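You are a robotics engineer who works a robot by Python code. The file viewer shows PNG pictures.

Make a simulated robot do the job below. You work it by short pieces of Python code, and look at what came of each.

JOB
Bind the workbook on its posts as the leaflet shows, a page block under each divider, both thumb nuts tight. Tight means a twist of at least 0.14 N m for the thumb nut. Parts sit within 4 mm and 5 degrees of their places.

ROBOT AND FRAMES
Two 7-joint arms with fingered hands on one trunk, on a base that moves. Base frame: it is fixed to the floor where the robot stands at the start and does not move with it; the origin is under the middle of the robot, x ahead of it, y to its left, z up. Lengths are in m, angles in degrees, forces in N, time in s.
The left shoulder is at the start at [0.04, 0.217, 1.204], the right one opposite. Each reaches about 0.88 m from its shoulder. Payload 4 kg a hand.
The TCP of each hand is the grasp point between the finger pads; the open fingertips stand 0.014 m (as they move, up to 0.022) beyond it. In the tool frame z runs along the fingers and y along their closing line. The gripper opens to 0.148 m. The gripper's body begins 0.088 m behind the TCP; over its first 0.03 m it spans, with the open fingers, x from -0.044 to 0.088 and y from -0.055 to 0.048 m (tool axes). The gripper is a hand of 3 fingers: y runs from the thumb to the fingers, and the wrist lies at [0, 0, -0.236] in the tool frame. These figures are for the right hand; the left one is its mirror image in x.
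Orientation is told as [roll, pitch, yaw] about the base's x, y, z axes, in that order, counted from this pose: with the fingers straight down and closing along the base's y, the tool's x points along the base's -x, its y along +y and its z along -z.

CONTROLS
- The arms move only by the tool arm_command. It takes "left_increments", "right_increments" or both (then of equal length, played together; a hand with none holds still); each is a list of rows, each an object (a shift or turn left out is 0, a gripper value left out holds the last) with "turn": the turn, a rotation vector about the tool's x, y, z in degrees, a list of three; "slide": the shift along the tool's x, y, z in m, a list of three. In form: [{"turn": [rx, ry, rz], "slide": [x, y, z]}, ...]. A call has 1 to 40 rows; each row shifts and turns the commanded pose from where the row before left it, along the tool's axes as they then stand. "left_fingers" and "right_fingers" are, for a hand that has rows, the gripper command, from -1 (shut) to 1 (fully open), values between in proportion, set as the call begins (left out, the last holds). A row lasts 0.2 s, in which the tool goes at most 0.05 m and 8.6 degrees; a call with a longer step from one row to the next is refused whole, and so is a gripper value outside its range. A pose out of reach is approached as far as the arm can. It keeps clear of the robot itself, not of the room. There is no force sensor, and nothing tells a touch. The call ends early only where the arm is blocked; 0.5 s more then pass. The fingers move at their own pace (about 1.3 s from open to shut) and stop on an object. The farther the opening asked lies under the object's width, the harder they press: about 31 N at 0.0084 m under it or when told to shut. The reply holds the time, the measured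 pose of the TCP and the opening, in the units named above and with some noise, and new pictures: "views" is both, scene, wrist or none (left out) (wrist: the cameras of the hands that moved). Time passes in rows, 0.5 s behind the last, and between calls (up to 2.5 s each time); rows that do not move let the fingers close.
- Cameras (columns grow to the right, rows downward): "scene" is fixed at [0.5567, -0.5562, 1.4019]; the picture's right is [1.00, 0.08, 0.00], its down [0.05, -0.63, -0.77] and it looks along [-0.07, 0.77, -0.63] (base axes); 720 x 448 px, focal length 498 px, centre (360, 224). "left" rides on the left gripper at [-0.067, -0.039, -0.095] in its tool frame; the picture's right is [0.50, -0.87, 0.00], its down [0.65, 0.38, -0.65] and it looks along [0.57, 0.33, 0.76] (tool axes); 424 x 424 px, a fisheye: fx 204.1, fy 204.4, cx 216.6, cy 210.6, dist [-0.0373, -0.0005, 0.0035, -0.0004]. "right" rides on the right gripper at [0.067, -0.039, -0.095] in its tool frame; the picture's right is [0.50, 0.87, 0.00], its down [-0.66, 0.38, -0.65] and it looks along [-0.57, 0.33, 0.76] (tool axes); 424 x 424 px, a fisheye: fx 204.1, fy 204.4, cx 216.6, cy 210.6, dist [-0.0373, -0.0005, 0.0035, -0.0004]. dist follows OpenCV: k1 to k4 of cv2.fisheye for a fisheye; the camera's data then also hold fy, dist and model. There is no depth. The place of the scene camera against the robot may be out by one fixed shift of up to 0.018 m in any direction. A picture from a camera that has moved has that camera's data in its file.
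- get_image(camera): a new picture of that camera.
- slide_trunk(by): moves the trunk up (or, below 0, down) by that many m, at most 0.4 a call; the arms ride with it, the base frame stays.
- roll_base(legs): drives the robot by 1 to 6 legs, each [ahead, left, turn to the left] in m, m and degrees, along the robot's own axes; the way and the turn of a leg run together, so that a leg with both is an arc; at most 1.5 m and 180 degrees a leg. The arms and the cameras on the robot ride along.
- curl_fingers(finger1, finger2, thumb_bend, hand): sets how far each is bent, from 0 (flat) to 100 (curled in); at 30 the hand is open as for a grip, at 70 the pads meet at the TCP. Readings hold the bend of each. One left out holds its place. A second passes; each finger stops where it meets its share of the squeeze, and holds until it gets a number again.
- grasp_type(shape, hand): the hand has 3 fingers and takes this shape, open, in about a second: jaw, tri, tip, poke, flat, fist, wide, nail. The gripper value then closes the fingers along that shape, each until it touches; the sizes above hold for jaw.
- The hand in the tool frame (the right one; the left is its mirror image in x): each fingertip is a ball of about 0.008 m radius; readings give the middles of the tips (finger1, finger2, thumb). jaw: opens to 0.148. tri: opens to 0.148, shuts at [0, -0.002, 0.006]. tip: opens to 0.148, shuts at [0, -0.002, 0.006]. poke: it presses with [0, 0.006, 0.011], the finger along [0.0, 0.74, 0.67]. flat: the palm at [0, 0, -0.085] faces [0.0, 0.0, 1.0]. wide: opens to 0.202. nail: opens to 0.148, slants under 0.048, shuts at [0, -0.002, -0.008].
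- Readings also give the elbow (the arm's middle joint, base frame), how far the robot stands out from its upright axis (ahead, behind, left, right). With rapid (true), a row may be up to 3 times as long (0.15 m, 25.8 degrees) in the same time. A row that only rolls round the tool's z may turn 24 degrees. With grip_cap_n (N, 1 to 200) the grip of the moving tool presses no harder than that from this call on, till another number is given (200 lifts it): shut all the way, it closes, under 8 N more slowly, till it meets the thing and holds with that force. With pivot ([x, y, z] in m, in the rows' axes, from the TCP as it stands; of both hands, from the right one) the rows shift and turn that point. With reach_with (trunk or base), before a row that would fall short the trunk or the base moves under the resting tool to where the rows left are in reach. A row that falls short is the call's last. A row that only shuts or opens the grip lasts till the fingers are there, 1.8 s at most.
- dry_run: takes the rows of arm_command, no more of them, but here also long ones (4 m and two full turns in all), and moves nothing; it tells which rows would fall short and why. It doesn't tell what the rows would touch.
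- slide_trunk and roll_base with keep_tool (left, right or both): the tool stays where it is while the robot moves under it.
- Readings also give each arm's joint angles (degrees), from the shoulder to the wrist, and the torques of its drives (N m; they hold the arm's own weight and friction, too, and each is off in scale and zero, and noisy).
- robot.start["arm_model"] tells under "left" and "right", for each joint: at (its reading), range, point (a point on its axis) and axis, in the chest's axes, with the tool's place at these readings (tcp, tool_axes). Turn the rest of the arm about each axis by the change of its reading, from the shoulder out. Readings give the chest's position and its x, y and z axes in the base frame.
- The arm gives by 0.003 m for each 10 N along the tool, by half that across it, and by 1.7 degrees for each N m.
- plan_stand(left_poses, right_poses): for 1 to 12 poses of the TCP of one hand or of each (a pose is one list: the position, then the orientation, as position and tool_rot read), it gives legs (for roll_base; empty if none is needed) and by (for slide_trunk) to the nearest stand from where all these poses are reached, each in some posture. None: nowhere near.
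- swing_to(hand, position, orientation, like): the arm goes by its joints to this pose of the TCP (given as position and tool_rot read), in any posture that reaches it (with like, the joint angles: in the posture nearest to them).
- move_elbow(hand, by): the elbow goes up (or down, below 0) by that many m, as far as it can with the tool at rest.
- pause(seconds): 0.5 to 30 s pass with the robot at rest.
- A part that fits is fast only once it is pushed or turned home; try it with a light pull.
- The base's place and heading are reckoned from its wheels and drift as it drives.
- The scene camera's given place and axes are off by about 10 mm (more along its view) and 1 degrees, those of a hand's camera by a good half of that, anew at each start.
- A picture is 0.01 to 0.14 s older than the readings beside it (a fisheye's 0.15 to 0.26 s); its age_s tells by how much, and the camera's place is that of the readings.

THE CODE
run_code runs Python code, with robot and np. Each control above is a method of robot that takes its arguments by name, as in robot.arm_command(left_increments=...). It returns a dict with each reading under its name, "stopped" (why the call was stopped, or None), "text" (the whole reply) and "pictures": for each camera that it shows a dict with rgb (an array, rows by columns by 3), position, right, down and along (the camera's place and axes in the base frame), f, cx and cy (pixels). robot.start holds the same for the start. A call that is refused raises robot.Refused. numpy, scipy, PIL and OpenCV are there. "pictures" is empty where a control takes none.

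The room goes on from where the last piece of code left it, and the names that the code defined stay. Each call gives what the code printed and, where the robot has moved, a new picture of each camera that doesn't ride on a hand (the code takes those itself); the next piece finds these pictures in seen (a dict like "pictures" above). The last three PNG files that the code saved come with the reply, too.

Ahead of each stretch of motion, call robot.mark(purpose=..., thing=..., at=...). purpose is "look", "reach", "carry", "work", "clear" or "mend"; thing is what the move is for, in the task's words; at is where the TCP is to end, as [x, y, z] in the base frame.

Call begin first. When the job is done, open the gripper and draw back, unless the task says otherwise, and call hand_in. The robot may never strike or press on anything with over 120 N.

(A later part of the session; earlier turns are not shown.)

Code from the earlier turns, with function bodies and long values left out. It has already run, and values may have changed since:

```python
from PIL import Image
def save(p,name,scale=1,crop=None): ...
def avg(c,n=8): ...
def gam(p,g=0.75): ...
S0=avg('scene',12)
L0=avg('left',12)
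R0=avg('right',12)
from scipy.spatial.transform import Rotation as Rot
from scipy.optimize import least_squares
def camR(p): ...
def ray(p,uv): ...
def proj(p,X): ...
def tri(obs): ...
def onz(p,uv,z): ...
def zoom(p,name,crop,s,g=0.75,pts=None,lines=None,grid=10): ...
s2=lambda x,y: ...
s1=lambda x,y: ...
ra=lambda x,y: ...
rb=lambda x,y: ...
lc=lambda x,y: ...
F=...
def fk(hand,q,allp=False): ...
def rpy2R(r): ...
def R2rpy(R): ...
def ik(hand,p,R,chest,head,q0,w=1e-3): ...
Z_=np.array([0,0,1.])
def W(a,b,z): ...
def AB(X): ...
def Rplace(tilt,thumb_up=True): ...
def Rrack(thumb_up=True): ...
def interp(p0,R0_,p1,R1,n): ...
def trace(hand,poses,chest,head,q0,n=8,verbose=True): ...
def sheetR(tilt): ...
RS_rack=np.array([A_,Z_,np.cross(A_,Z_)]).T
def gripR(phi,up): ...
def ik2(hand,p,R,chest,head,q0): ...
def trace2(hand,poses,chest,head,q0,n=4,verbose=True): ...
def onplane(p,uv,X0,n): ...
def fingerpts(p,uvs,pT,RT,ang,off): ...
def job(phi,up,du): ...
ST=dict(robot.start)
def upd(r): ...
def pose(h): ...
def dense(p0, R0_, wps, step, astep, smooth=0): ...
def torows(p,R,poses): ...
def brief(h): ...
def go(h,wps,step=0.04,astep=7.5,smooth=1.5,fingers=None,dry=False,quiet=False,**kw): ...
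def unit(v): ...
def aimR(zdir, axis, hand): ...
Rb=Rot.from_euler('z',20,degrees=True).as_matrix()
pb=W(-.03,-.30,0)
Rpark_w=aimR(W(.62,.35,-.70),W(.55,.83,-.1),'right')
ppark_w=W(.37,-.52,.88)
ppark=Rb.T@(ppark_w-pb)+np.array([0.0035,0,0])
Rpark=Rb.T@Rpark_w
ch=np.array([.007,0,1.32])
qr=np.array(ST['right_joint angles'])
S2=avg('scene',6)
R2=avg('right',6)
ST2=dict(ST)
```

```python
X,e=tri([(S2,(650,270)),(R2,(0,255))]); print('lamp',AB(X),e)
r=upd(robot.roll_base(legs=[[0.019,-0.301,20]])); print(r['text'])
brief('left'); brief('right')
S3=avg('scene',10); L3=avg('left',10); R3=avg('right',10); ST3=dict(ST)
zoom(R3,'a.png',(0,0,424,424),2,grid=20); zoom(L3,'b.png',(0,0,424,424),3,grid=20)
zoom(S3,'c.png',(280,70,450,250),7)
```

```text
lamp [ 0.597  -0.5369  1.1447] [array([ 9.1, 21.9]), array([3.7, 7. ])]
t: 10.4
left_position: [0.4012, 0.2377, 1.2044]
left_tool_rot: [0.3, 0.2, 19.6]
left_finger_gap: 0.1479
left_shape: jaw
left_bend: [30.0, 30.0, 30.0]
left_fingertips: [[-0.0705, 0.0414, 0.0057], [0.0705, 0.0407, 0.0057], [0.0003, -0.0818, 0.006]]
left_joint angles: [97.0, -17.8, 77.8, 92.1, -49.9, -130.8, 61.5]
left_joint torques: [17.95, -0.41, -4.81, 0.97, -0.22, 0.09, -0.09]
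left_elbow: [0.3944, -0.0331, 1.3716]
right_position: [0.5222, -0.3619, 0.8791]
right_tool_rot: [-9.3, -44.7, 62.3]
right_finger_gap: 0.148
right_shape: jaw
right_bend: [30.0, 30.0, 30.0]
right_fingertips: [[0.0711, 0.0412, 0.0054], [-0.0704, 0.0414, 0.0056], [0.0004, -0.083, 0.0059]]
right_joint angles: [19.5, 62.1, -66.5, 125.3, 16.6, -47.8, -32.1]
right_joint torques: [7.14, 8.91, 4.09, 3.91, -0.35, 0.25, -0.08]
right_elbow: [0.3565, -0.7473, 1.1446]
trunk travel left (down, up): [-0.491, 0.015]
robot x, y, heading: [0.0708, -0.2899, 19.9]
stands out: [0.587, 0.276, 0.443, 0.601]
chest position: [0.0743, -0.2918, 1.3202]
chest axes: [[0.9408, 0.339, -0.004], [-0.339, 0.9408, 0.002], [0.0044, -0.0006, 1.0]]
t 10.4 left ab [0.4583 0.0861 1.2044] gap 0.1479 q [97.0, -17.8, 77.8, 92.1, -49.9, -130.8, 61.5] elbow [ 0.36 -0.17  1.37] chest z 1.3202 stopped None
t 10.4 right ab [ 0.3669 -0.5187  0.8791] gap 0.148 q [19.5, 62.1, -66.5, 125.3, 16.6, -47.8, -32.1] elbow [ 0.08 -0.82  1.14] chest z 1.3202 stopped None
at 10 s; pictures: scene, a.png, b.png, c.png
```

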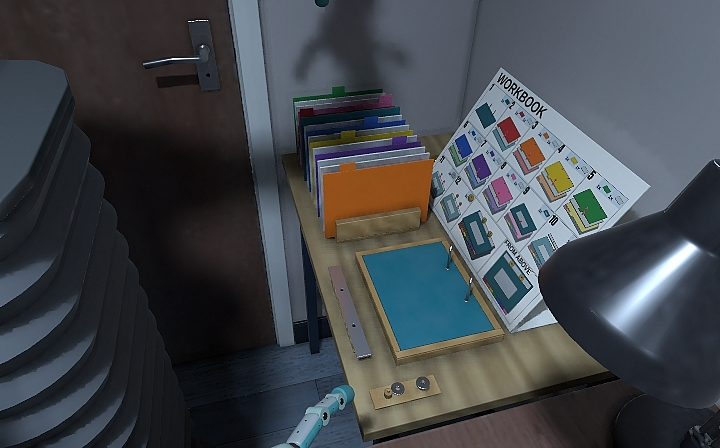

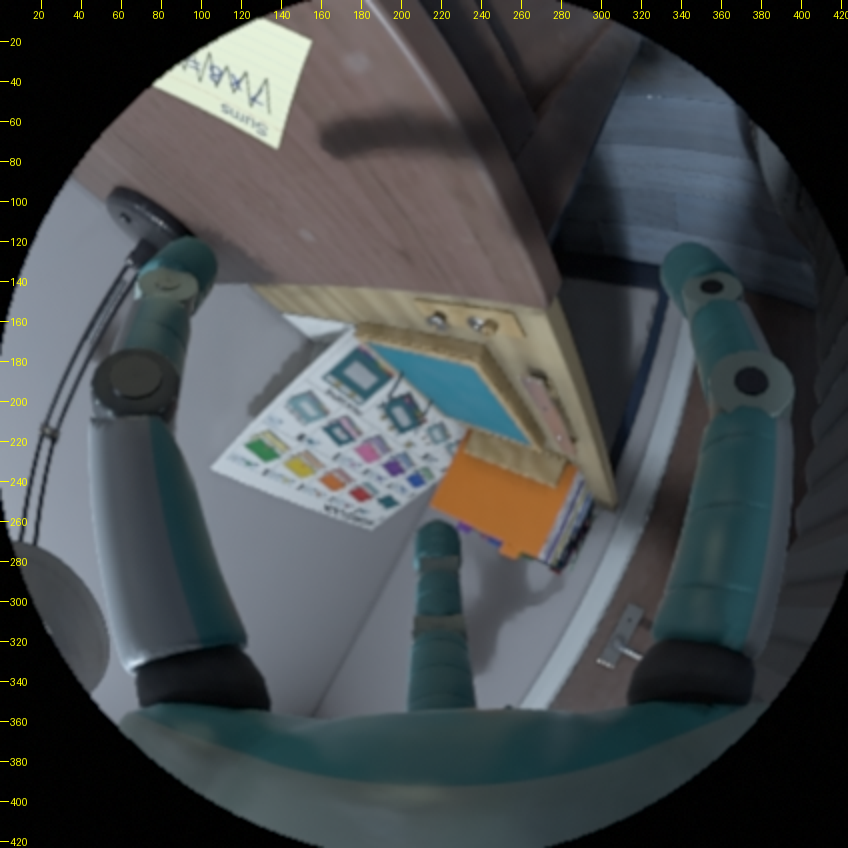

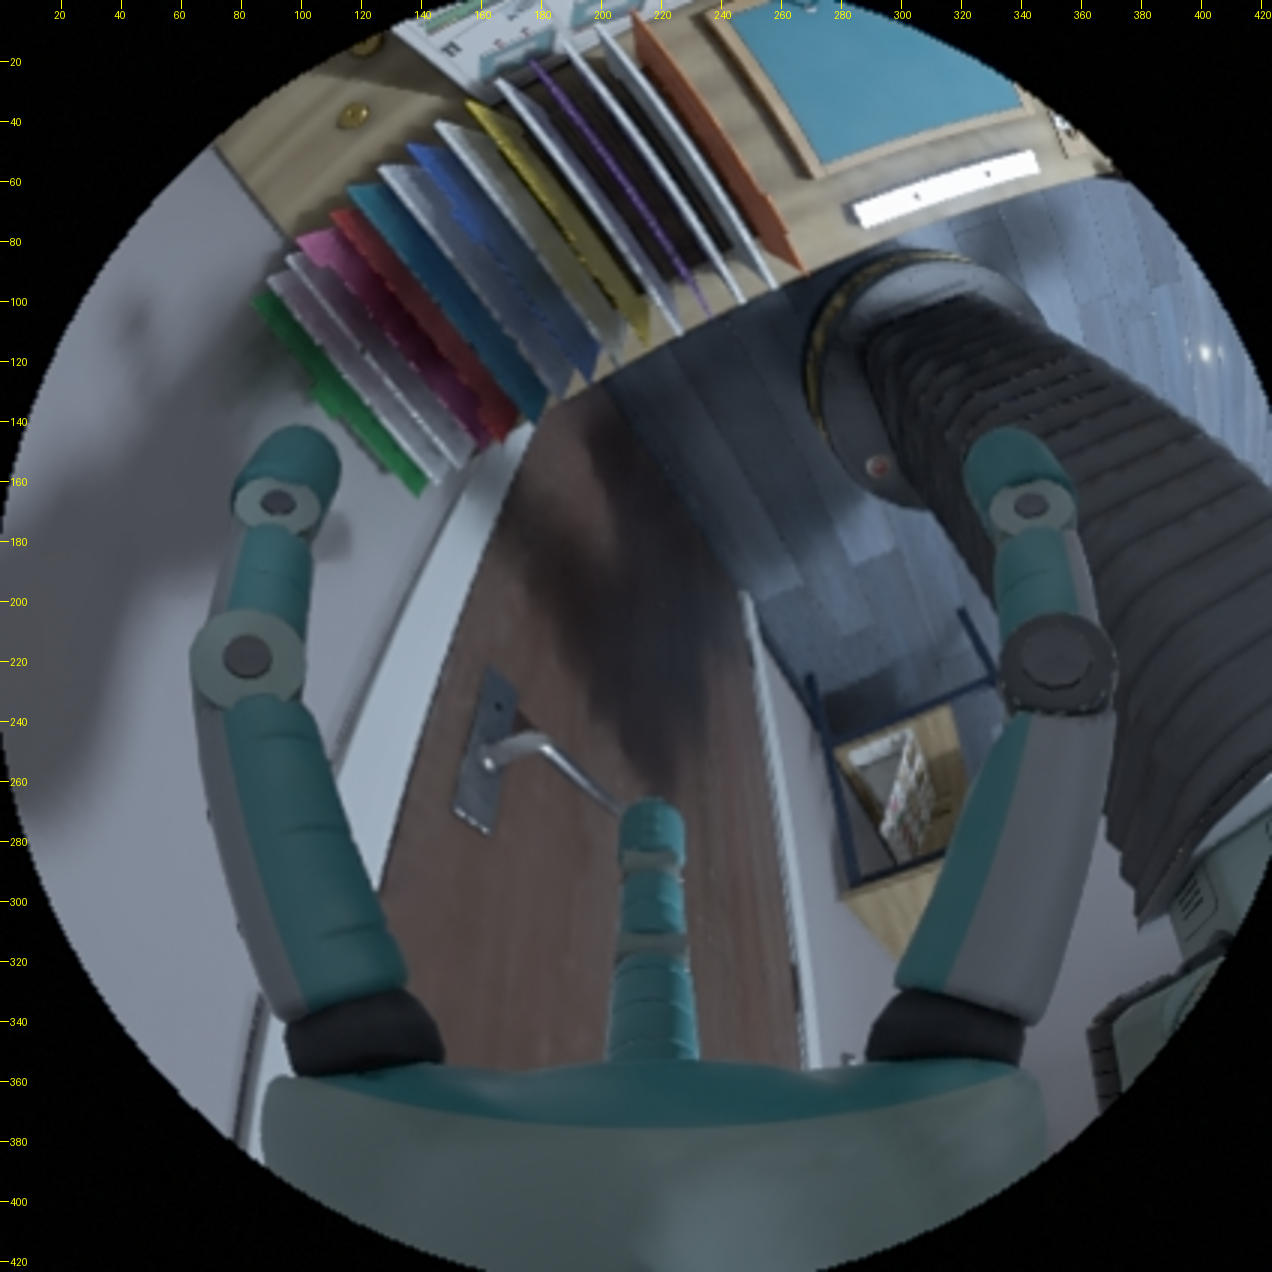

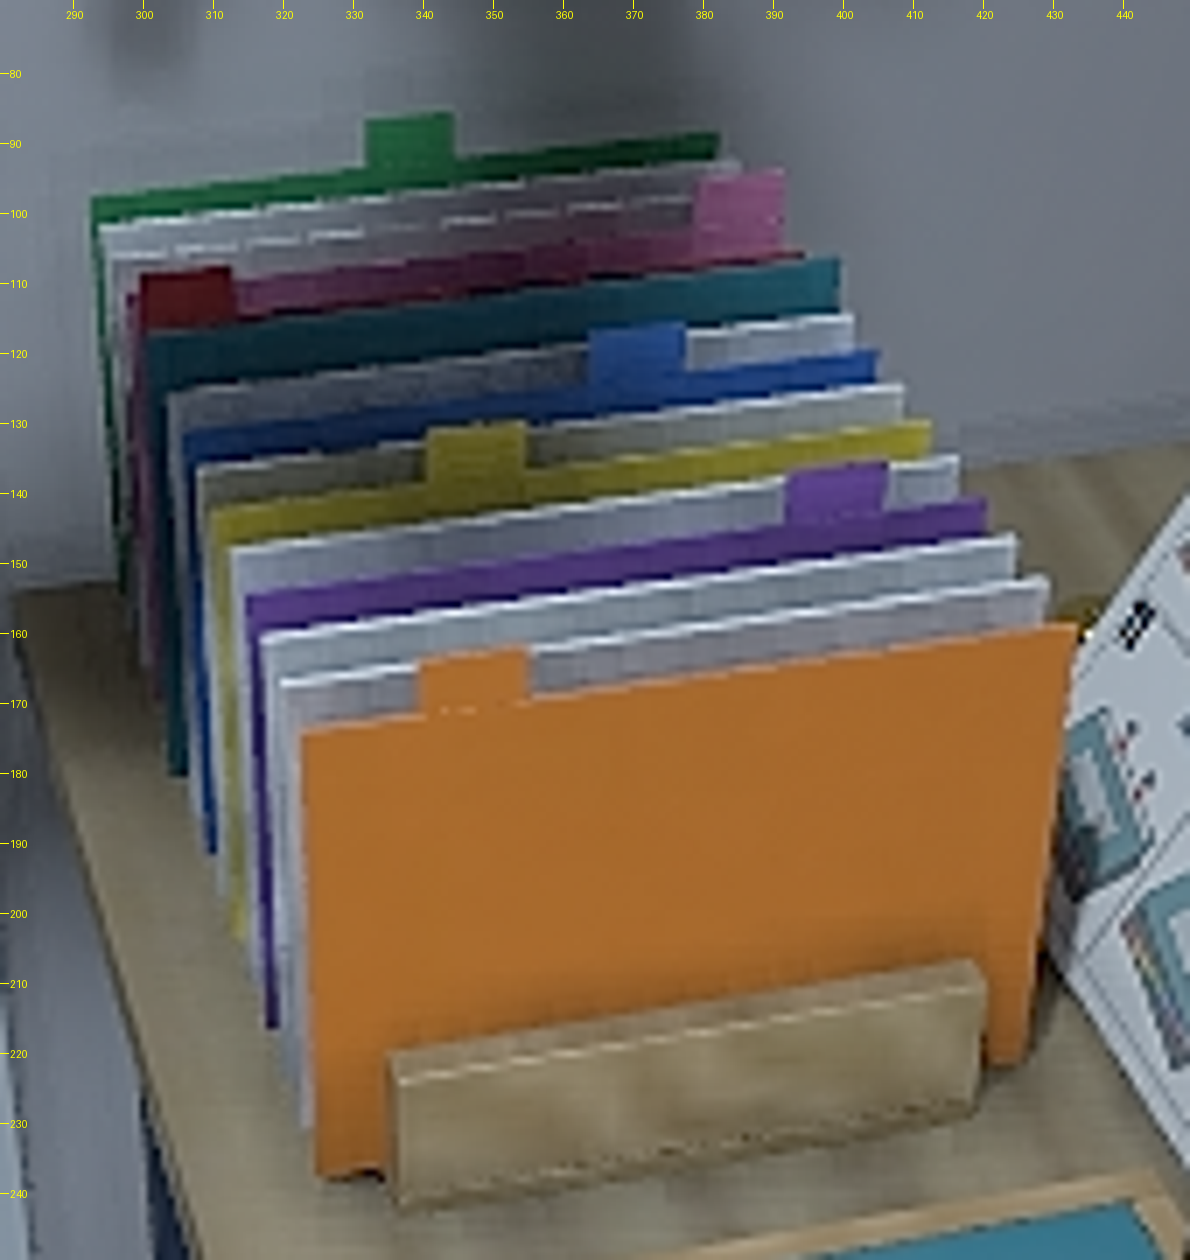

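```python
PHI=25
G=gripR(PHI,True); Rr=RS_rack@G; Rp=sheetR(15)@G
pL,RL=pose('left')
rv=Rot.from_matrix(Rr@RL.T).as_rotvec(); print(np.degrees(rv),np.degrees(np.linalg.norm(rv)))
chest=np.array(ST['chest position'])
for sg in [1,-1]:
    ang=np.linalg.norm(rv); ax=rv/ang
    tot=ang if sg==1 else ang-2*np.pi
    Rm=Rot.from_rotvec(ax*tot/2).as_matrix()@RL
    w=[(W(.51,.07,1.09),Rm),(W(.53,.045,1.0),Rr)]
    trace2('left',w,chest,19.9,ST['left_joint angles'],n=8)
    go('left',w,dry=True,astep=8)
```

```text
[  36.1199   13.4915 -175.3549] 179.54388951751372
[0.51 0.07 1.09] [  60.  -17.   44.   99.   -2. -140.   -3.] 0.0 3 elbow [ 0.32 -0.17  1.16] wrist [0.46 0.02 1.31]
[0.53  0.045 1.   ] [  38.   -5.   31.  102.   45. -144.  -66.] 0.0 7 elbow [ 0.25 -0.1   1.05] wrist [0.43 0.04 1.21]
24 every row is in reach
left fingertips at the last pose, as now bent (base frame): [[0.438, 0.165, 0.965], [0.558, 0.209, 1.025], [0.456, 0.302, 0.995]]
[0.51 0.07 1.09] [106. -10. 117.  90. -65. -91. 128.] 0.0 6 elbow [ 0.36 -0.12  1.41] wrist [0.46 0.12 1.31]
[0.53  0.045 1.   ] [112.  -6. 147. 102. -57. -40. 171.] 0.01 0 elbow [ 0.35 -0.1   1.44] wrist [0.43 0.05 1.22]
25 every row is in reach
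left fingertips at the last pose, as now bent (base frame): [[0.438, 0.165, 0.965], [0.558, 0.209, 1.026], [0.456, 0.303, 0.995]]
at 10 s; pictures: scene
```

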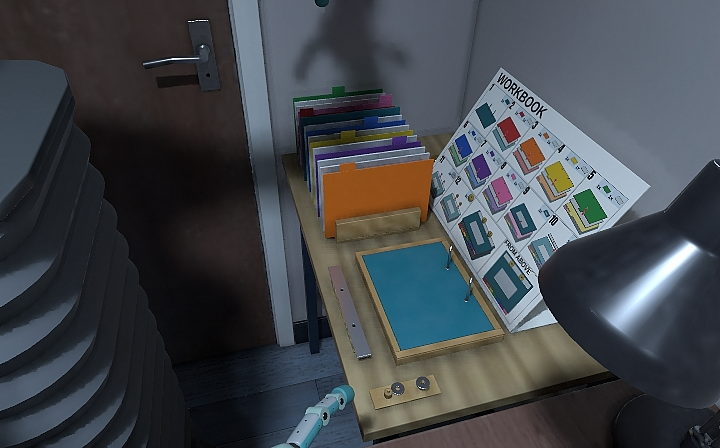

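```python
robot.mark(purpose='reach',thing='first page block',at=W(.54,.045,.91).tolist())
Rm=Rot.from_rotvec(rv*0.55).as_matrix()@RL
go('left',[(W(.50,.065,1.10),Rm)],astep=8,smooth=1)
S4=avg('scene',8); L4=avg('left',8); ST4=dict(ST)
go('left',[(W(.52,.045,1.01),Rr)],astep=8,smooth=1)
S5=avg('scene',8); L5=avg('left',8); R5=avg('right',8); ST5=dict(ST)
zoom(L4,'a.png',(0,0,424,424),3,grid=20); zoom(L5,'b.png',(0,0,424,424),3,grid=20)
```

```text
t 14.6 left ab [0.4982 0.0668 1.1009] gap 0.1479 q [64.3, -22.4, 51.2, 105.6, -13.6, -132.4, -24.8] elbow [ 0.32 -0.2   1.19] chest z 1.3197 stopped None | err mm [-1.8  1.8  0.9] deg [-0.27  0.06  0.12]
t 17.5 left ab [0.518  0.0462 1.0099] gap 0.1479 q [45.0, -13.7, 43.1, 106.5, 31.3, -143.3, -81.9] elbow [ 0.28 -0.15  1.08] chest z 1.3196 stopped None | err mm [-2.   1.2 -0.1] deg [0.09 0.3  0.34]
at 18 s; pictures: scene, a.png, b.png
```

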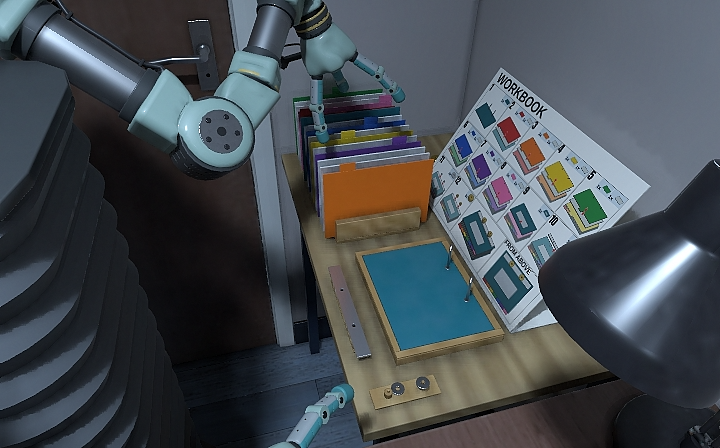

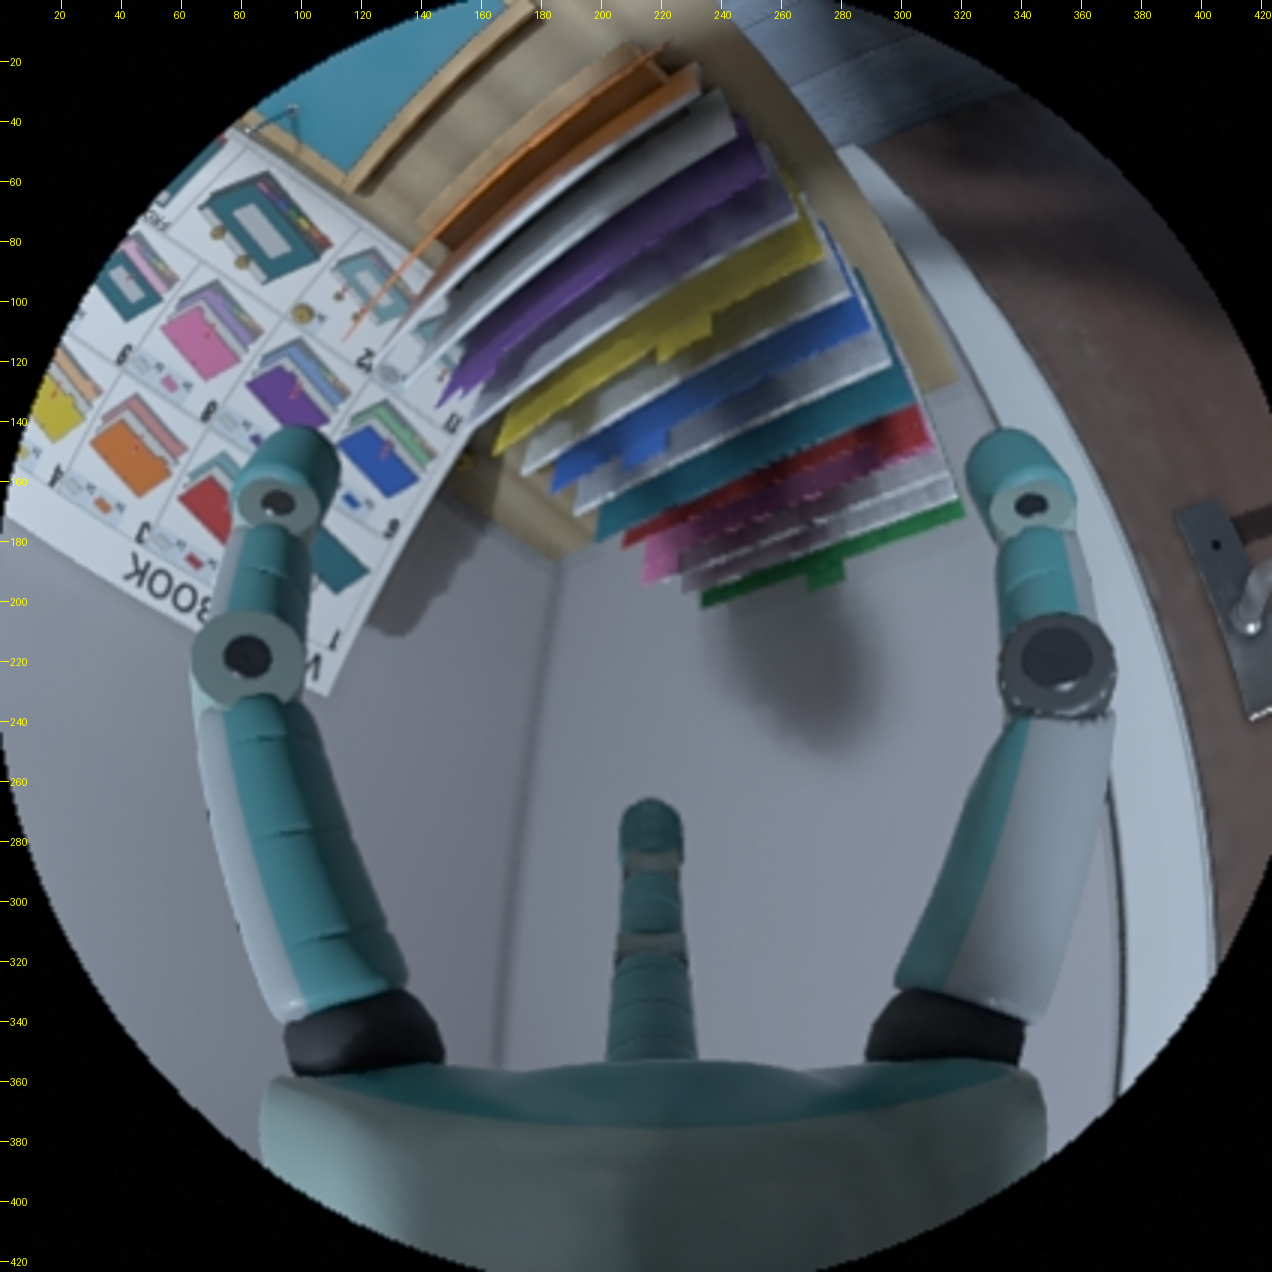

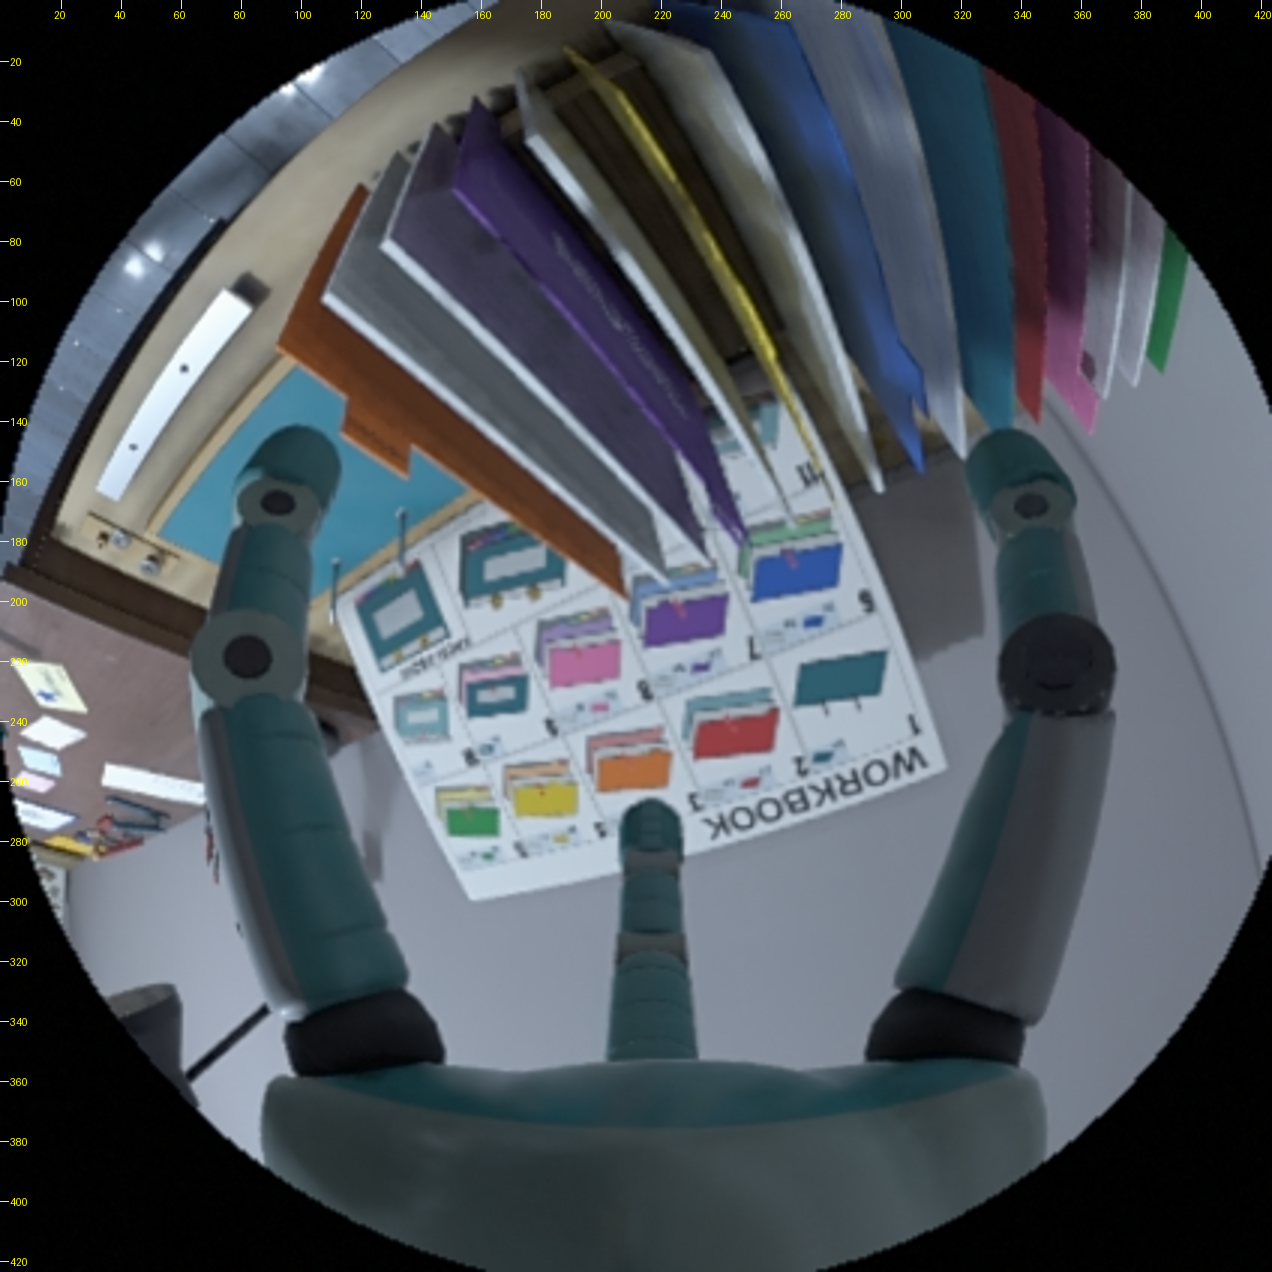

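```python
def corr(p,m,e=None,d=None):
    # m: mount error (camera frame: 3 shift, 3 rotvec); e: base offset (x,y,yaw); d: reading error in world
    q=dict(p); R=camR(p); U,_,Vt=np.linalg.svd(R); R=U@Vt
    c=p['position']+R@m[:3]; R=R@Rot.from_rotvec(m[3:6]).as_matrix()
    if d is not None: c=c+d[:3]; R=Rot.from_rotvec(d[3:]).as_matrix()@R
    if e is not None:
        Rz=Rot.from_rotvec([0,0,e[2]]).as_matrix(); c=Rz@c+[e[0],e[1],0]; R=Rz@R
    q['position']=c; q['right'],q['down'],q['along']=R.T; return q
sc=lambda x,y:np.array([280+x/7-.5,70+y/7-.5]); t3=lambda x,y:np.array([x/3-.5,y/3-.5])
V={'S':(S3,'S',0),'R0':(R0,'R',0),'L0':(L0,'L',0),'L3':(L3,'L',1),'L4':(L4,'L',1),'L5':(L5,'L',1)}
OB=[]
nm={id(S0):'S',id(R0):'R0',id(L0):'L0'}
for k,o in F.items():
    if k in('oBN','oTN','oTF','oTab1','oTab2') or k.endswith('F') and k[0] not in 'cb' or k=='blF': continue
    for p,uv in o: OB.append((k,nm[id(p)],uv))
def add(v,f,d):
    for k,xy in d.items(): OB.append((k,v,f(*xy)))
add('S',sc,{'1N':(302,736),'1F':(1077,622),'1BN':(316,1178),'1t1':(418,657),'1t2':(528,646),'2N':(280,681),'2F':(1049,577),'3N':(262,634),'3F':(1016,536),'4N':(246,594),'4F':(987,496),'5N':(230,548),'5F':(959,456),'6N':(210,507),'6F':(930,420),'7F':(903,385),'8N':(182,431),'8F':(877,349),'9F':(852,314),'10F':(839,257),'12t2':(783,169),'14F':(738,160),'15N':(90,198),'15F':(720,131),'15t1':(364,119),'15t2':(454,111),'tabL':(12,592)})
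add('S',lambda x,y:np.array([400+x/4-.5,50+y/4-.5]),{'lfTL':(404,70),'lfTR':(1003,543),'lfBR':(440,1132)})
add('R0',rb,{'1N':(458,481),'1F':(120,1012),'1BN':(240,206),'1t1':(430,637),'1t2':(372,728),'2N':(527,493),'3N':(565,560)})
add('R0',t3,{'lfTL':(898,1036),'lfBR':(428,657)})
add('L0',lc,{'2F':(730,42),'3F':(673,89),'4F':(615,138),'5F':(555,190),'6F':(495,250),'7F':(434,312),'8F':(376,376),'9F':(318,442),'10F':(254,508),'11F':(218,572),'15F':(68,808),'1N':(1217,548),'2N':(1178,588),'3N':(1138,629),'4N':(1094,670),'5N':(1049,712),'8N':(905,843),'nut1':(48,176),'nut2':(86,332)})
add('L5',t3,{'1N':(277,346),'1F':(626,600),'1BN':(362,184),'1t1':(341,432),'1t2':(408,478),'2N':(324,298),'3N':(384,245),'4N':(454,191),'5N':(529,140),'7F':(882,492),'8F':(923,474),'11F':(1040,425),'12t2':(1094,434),'14F':(1137,387),'15F':(1163,374),'bhL':(184,368),'bhR':(133,447),'bNL':(224,288),'bFL':(252,308),'bFR':(118,501),'bNR':(96,493),'w1':(122,540),'w2':(152,563),'pLb':(402,513),'pRb':(336,565),'pRt':(333,625),'lfTL':(946,769),'lfTR':(471,899),'lfBR':(334,600)})
add('L4',t3,{'1F':(343,342),'4F':(437,408),'6F':(494,455),'7F':(522,474),'8F':(551,493),'9F':(576,516),'10F':(596,542),'11F':(622,548),'12t2':(643,584),'15F':(700,608),'15N':(965,517),'15t2':(808,590),'15t1':(846,581),'6N':(824,258),'8N':(871,333),'pLb':(294,110),'cFL':(345,175),'lfTL':(327,695),'tabL':(957,385)})
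add('L3',t3,{'1F':(634,14),'1N':(808,274),'2F':(600,26),'2N':(777,288),'3N':(744,302),'4F':(530,61),'5F':(498,80),'5N':(681,335),'6F':(467,102),'7F':(436,122),'8F':(407,145),'9F':(379,168),'10F':(347,187),'11F':(331,213),'15F':(251,304),'15N':(421,498),'cNL':(822,164),'bhL':(917,196),'bhR':(988,173),'nut2':(353,115)})
def BA(OB,V,verbose=True):
    from collections import Counter
    cnt=Counter(k for k,_,_ in OB); names=[k for k in cnt if cnt[k]>=2]; ob=[o for o in OB if o[0] in names]
    X0=np.array([tri([(V[v][0],uv) for kk,v,uv in ob if kk==k])[0] for k in names])
    vs=list(V); nv=len(vs)
    sig=np.r_[[.008]*3,[.012]*3,[.004]*3,[.008]*3,[.004]*3,[.008]*3,.005,.005,.008,np.tile([.0005]*3+[.0015]*3,nv)]
    def cams(x):
        M={'S':x[0:6],'L':x[6:12],'R':x[12:18]}
        return {v:corr(V[v][0],M[V[v][1]],x[18:21] if V[v][2]==0 and V[v][1]!='S' else None,x[21+6*i:27+6*i]) for i,v in enumerate(vs)}
    n0=len(sig); idx={v:[i for i,o in enumerate(ob) if o[1]==v] for v in vs}; pi=np.array([names.index(o[0]) for o in ob]); UV=np.array([o[2] for o in ob])
    def res(x):
        C=cams(x); X=x[n0:].reshape(-1,3); r=np.zeros((len(ob),2))
        for v in vs:
            if idx[v]: r[idx[v]]=proj(C[v],X[pi[idx[v]]])-UV[idx[v]]
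        return r
    def f(x):
        r=res(x).ravel()/0.4; r=r/(1+(r/2)**2)**.25
        return np.r_[r,x[:n0]/sig]
    s=least_squares(f,np.r_[np.zeros(n0),X0.ravel()],x_scale=0.01,max_nfev=40)
    x=s.x; r=res(x); sd=np.sqrt(np.diag(np.linalg.inv(s.jac.T@s.jac)))
    print('rms',np.sqrt((r**2).mean()),'S',x[:6],'L',x[6:12],'R',x[12:18],'e',x[18:21],'sdL',sd[6:12],sep='\n')
    for o,rr in zip(ob,r):
        if np.abs(rr).max()>1: print('out',o[0],o[1],rr.round(1))
    X=x[n0:].reshape(-1,3); PT=dict(zip(names,X))
    if verbose:
        for i,k in enumerate(names): print(k,AB(PT[k]),(sd[n0+3*i:n0+3*i+3]*1000).round(1))
    return x,PT,cams(x)
xb,PT,CB=BA(OB,V)
```

```text
rms
0.5524468292385571
S
[-0.0128  0.0151 -0.0136  0.0027  0.0071 -0.0136]
L
[ 0.     -0.0048 -0.0093 -0.0143  0.0014 -0.0027]
R
[-0.0014  0.0041  0.0047 -0.0047 -0.001  -0.0001]
e
[-0.0016 -0.     -0.0053]
sdL
[0.0007 0.0022 0.0018 0.0022 0.0035 0.0029]
out 3N R0 [ 4.7 -7.1]
out pRt L5 [-0.2 -1.1]
out 1F L3 [-0.2 -1.6]
out 15F L3 [ 0.3 -1.4]
cNL [ 0.4988 -0.0927  0.7864] [1.2 1.  3.4]
cFL [ 0.6535 -0.0915  0.7871] [1.5 1.3 3.4]
cFR [ 0.6541 -0.3058  0.7883] [2.1 1.8 3.4]
cNR [ 0.4998 -0.3063  0.7863] [1.9 1.7 3.3]
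pLb [ 0.6368 -0.1593  0.7862] [1.6 1.2 3.2]
pRb [ 0.6369 -0.239   0.7876] [1.8 1.5 3.3]
pLt [ 0.6358 -0.1597  0.839 ] [1.6 1.5 3.3]
pRt [ 0.6368 -0.2384  0.8392] [1.8 1.5 3.2]
bhL [ 0.4443 -0.1607  0.7814] [1.4 1.2 3.2]
bhR [ 0.445  -0.2396  0.7816] [1.6 1.4 3.2]
bNL [ 0.4337 -0.1018  0.7813] [1.2 1.1 3.2]
bFL [ 0.4548 -0.1012  0.7815] [1.2 1.  3.2]
bFR [ 0.4563 -0.2981  0.7819] [1.9 1.7 3.2]
bNR [ 0.4351 -0.2984  0.7836] [1.9 1.7 3.2]
w1 [ 0.4794 -0.3566  0.771 ] [2.1 1.9 3.3]
w2 [ 0.5151 -0.3615  0.7776] [2.1 1.9 3.3]
wbFL [ 0.5374 -0.3468  0.7686] [2.1 1.9 3.4]
wbNL [ 0.4405 -0.3468  0.7667] [2.1 1.9 3.3]
tabC [ 0.4144 -0.408   0.7642] [2.3 2.1 3.3]
1N [ 0.4467 -0.0151  0.919 ] [0.9 0.8 2.9]
1F [ 0.6518 -0.0136  0.9205] [1.3 0.9 2.9]
1BN [ 0.4475 -0.0142  0.7733] [1.1 0.9 3.3]
1t1 [ 0.4763 -0.014   0.936 ] [0.9 0.7 2.8]
1t2 [ 0.5046 -0.0141  0.9359] [1.  0.7 2.8]
2N [0.4461 0.0068 0.9197] [0.9 0.7 2.9]
2F [0.653  0.0092 0.9203] [1.2 1.  3. ]
3N [0.4463 0.0296 0.9209] [0.8 0.7 2.9]
3F [0.6528 0.032  0.9203] [1.1 1.  3. ]
4N [0.446  0.0519 0.9205] [0.8 0.7 2.9]
4F [0.6526 0.054  0.9199] [1.1 0.8 3. ]
5N [0.4456 0.0736 0.9213] [0.8 0.7 2.9]
5F [0.6529 0.076  0.9209] [1.1 0.9 3. ]
6N [0.4453 0.0966 0.9209] [0.9 1.3 3.2]
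6F [0.6525 0.0985 0.9209] [1.1 0.9 3. ]
7F [0.6528 0.1208 0.9201] [1.1 0.9 2.9]
8N [0.4447 0.1401 0.9224] [0.9 0.9 3. ]
8F [0.6524 0.1433 0.9199] [1.1 0.9 3. ]
9F [0.6526 0.1664 0.9204] [1.1 1.  3. ]
10F [0.6549 0.1885 0.9271] [1.2 1.1 3. ]
12t2 [0.6504 0.2328 0.9363] [1.4 1.8 3. ]
14F [0.6501 0.2759 0.9213] [1.6 2.4 3.1]
15N [0.4429 0.2947 0.9214] [1.4 2.  3.3]
15F [0.6497 0.2986 0.9203] [1.4 1.5 3. ]
15t1 [0.5331 0.3015 0.9352] [1.4 5.6 4.3]
15t2 [0.5603 0.2966 0.9366] [1.4 5.5 4.2]
tabL [0.411  0.3305 0.7614] [1.9 3.8 4.5]
lfTL [0.8276 0.1088 1.0291] [1.9 1.8 2.9]
lfTR [ 0.8313 -0.3058  1.0285] [2.5 2.4 3. ]
lfBR [ 0.6841 -0.3063  0.7703] [2.1 1.8 3.4]
11F [0.6522 0.2105 0.9196] [1.2 1.1 3. ]
nut2 [0.7599 0.202  0.7776] [2.5 3.1 9. ]
at 18 s; pictures: none, as the robot has not moved
```

```python
MS,ML,MR=xb[0:6],xb[6:12],xb[12:18]
def tipsW(st,h):
    p=np.array(st[h+'_position']); R=rpy2R(st[h+'_tool_rot']); return np.array([p+R@np.array(t) for t in st[h+'_fingertips']])
def circ(p,X,r,n=24):
    d=unit(X-p['position']); e1=unit(np.cross(d,[.3,.2,1])); e2=np.cross(d,e1); t=np.linspace(0,2*np.pi,n+1)
    return proj(p,X+r*(np.outer(np.cos(t),e1)+np.outer(np.sin(t),e2)))
def tiles(ims,name,nc=3):
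    w=max(i.width for i in ims); h=max(i.height for i in ims); nr=(len(ims)+nc-1)//nc
    o=Image.new('RGB',(w*nc,h*nr))
    for k,i in enumerate(ims): o.paste(i,(w*(k%nc),h*(k//nc)))
    o.save(name)
def tiptiles(p,X,half,s):
    out=[]
    for x in X:
        u=proj(p,x)
        if not(0<u[0]<p['rgb'].shape[1] and 0<u[1]<p['rgb'].shape[0]): continue
        c=(int(u[0])-half,int(u[1])-half,int(u[0])+half,int(u[1])+half)
        out.append(zoom(p,None,c,s,0.6,pts=[u],lines=[circ(p,x,.008)]))
    return out
tiles(tiptiles(corr(L4,ML),tipsW(ST4,'left'),30,6)+tiptiles(corr(R3,MR),tipsW(ST3,'right'),30,6),'a.png')
ims=[]
for p,st,h in [(S0,robot.start,'right'),(S0,robot.start,'left'),(S2,ST2,'right'),(S3,ST3,'right'),(S4,ST4,'left'),(S5,ST5,'left')]:
    ims+=tiptiles(corr(p,MS),tipsW(st,h),15,10)
tiles(ims,'b.png',4)
```

```text
at 18 s; pictures: a.png, b.png
```

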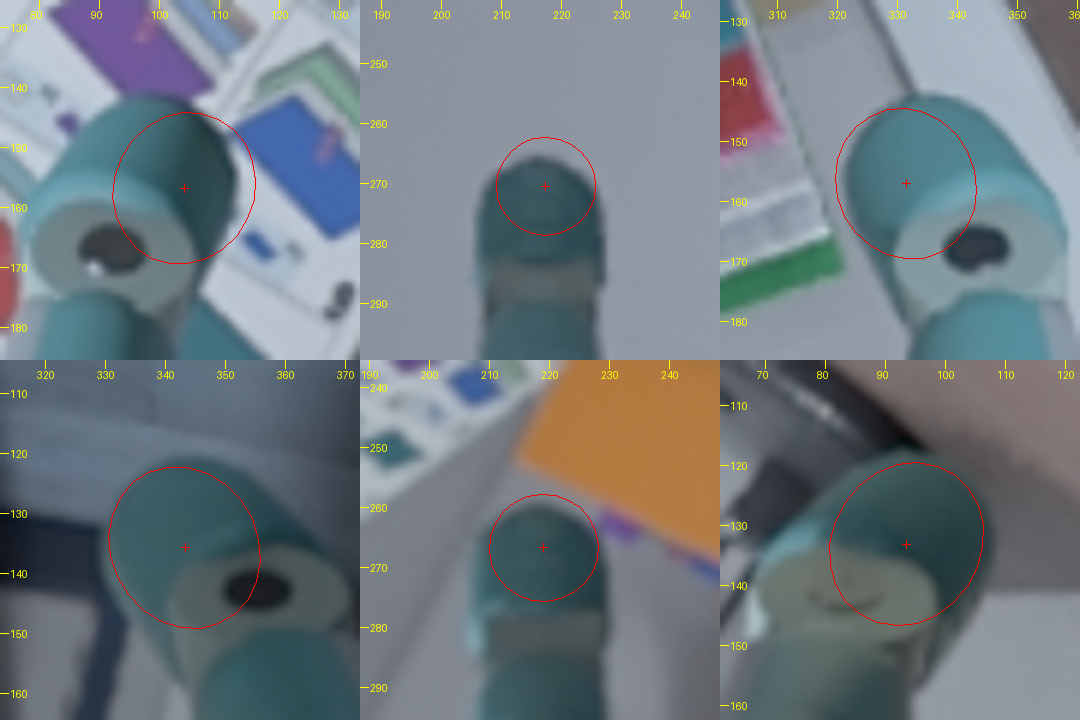

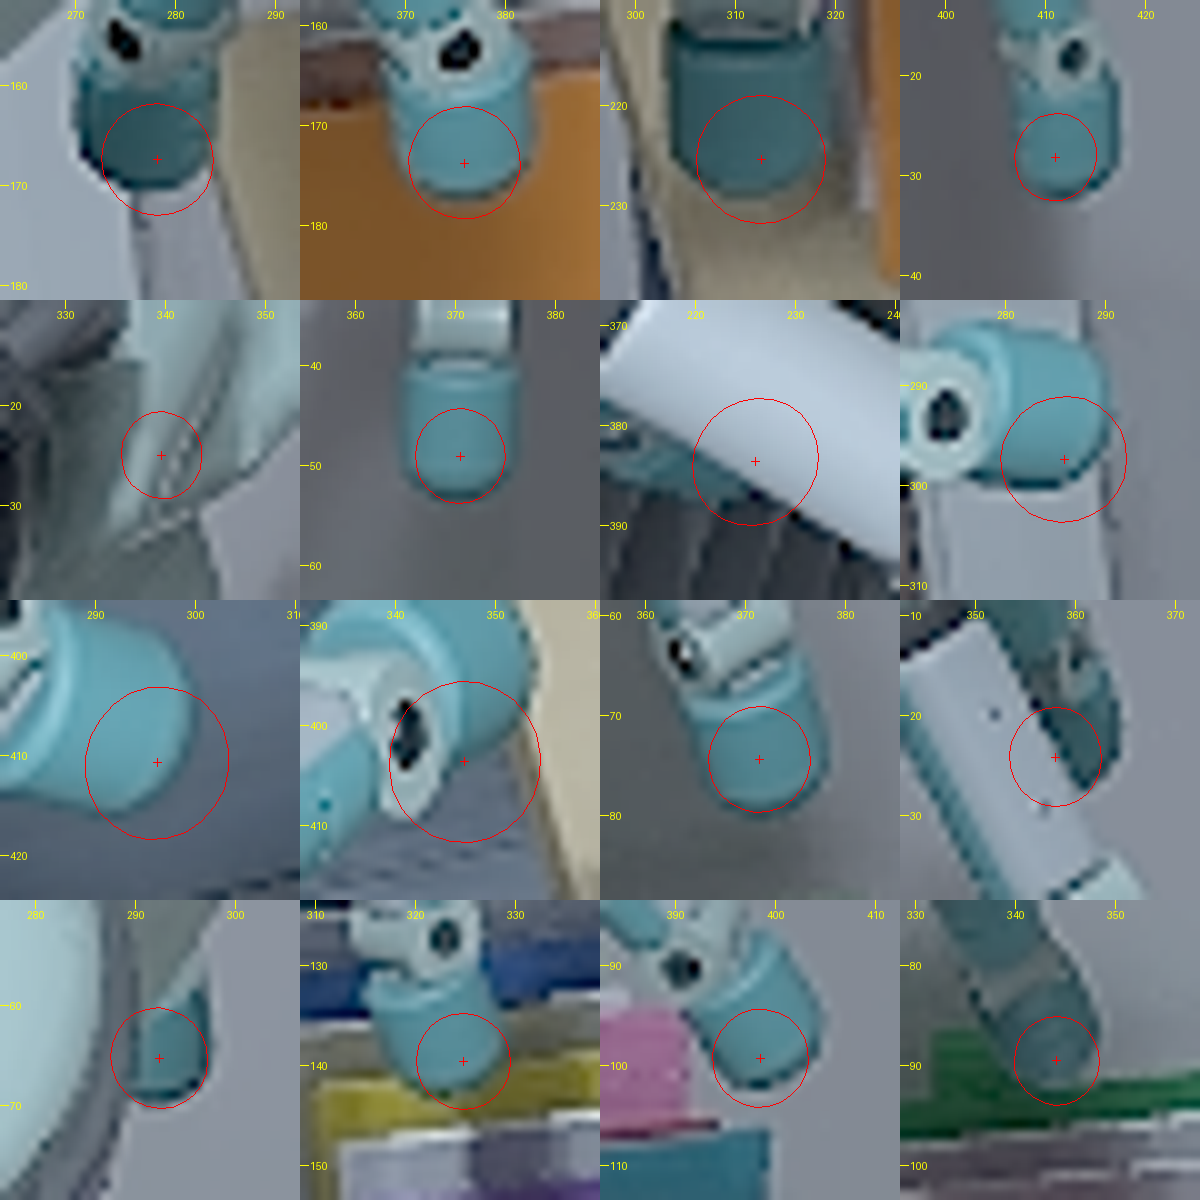

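```python
L5=avg('left',24)
zoom(L5,'a.png',(120,0,290,150),7,0.45)
zoom(L0,'b.png',(200,40,340,190),7,0.45)
zoom(L4,'c.png',(120,0,280,130),7,0.5)
```

```text
at 18 s; pictures: a.png, b.png, c.png
```

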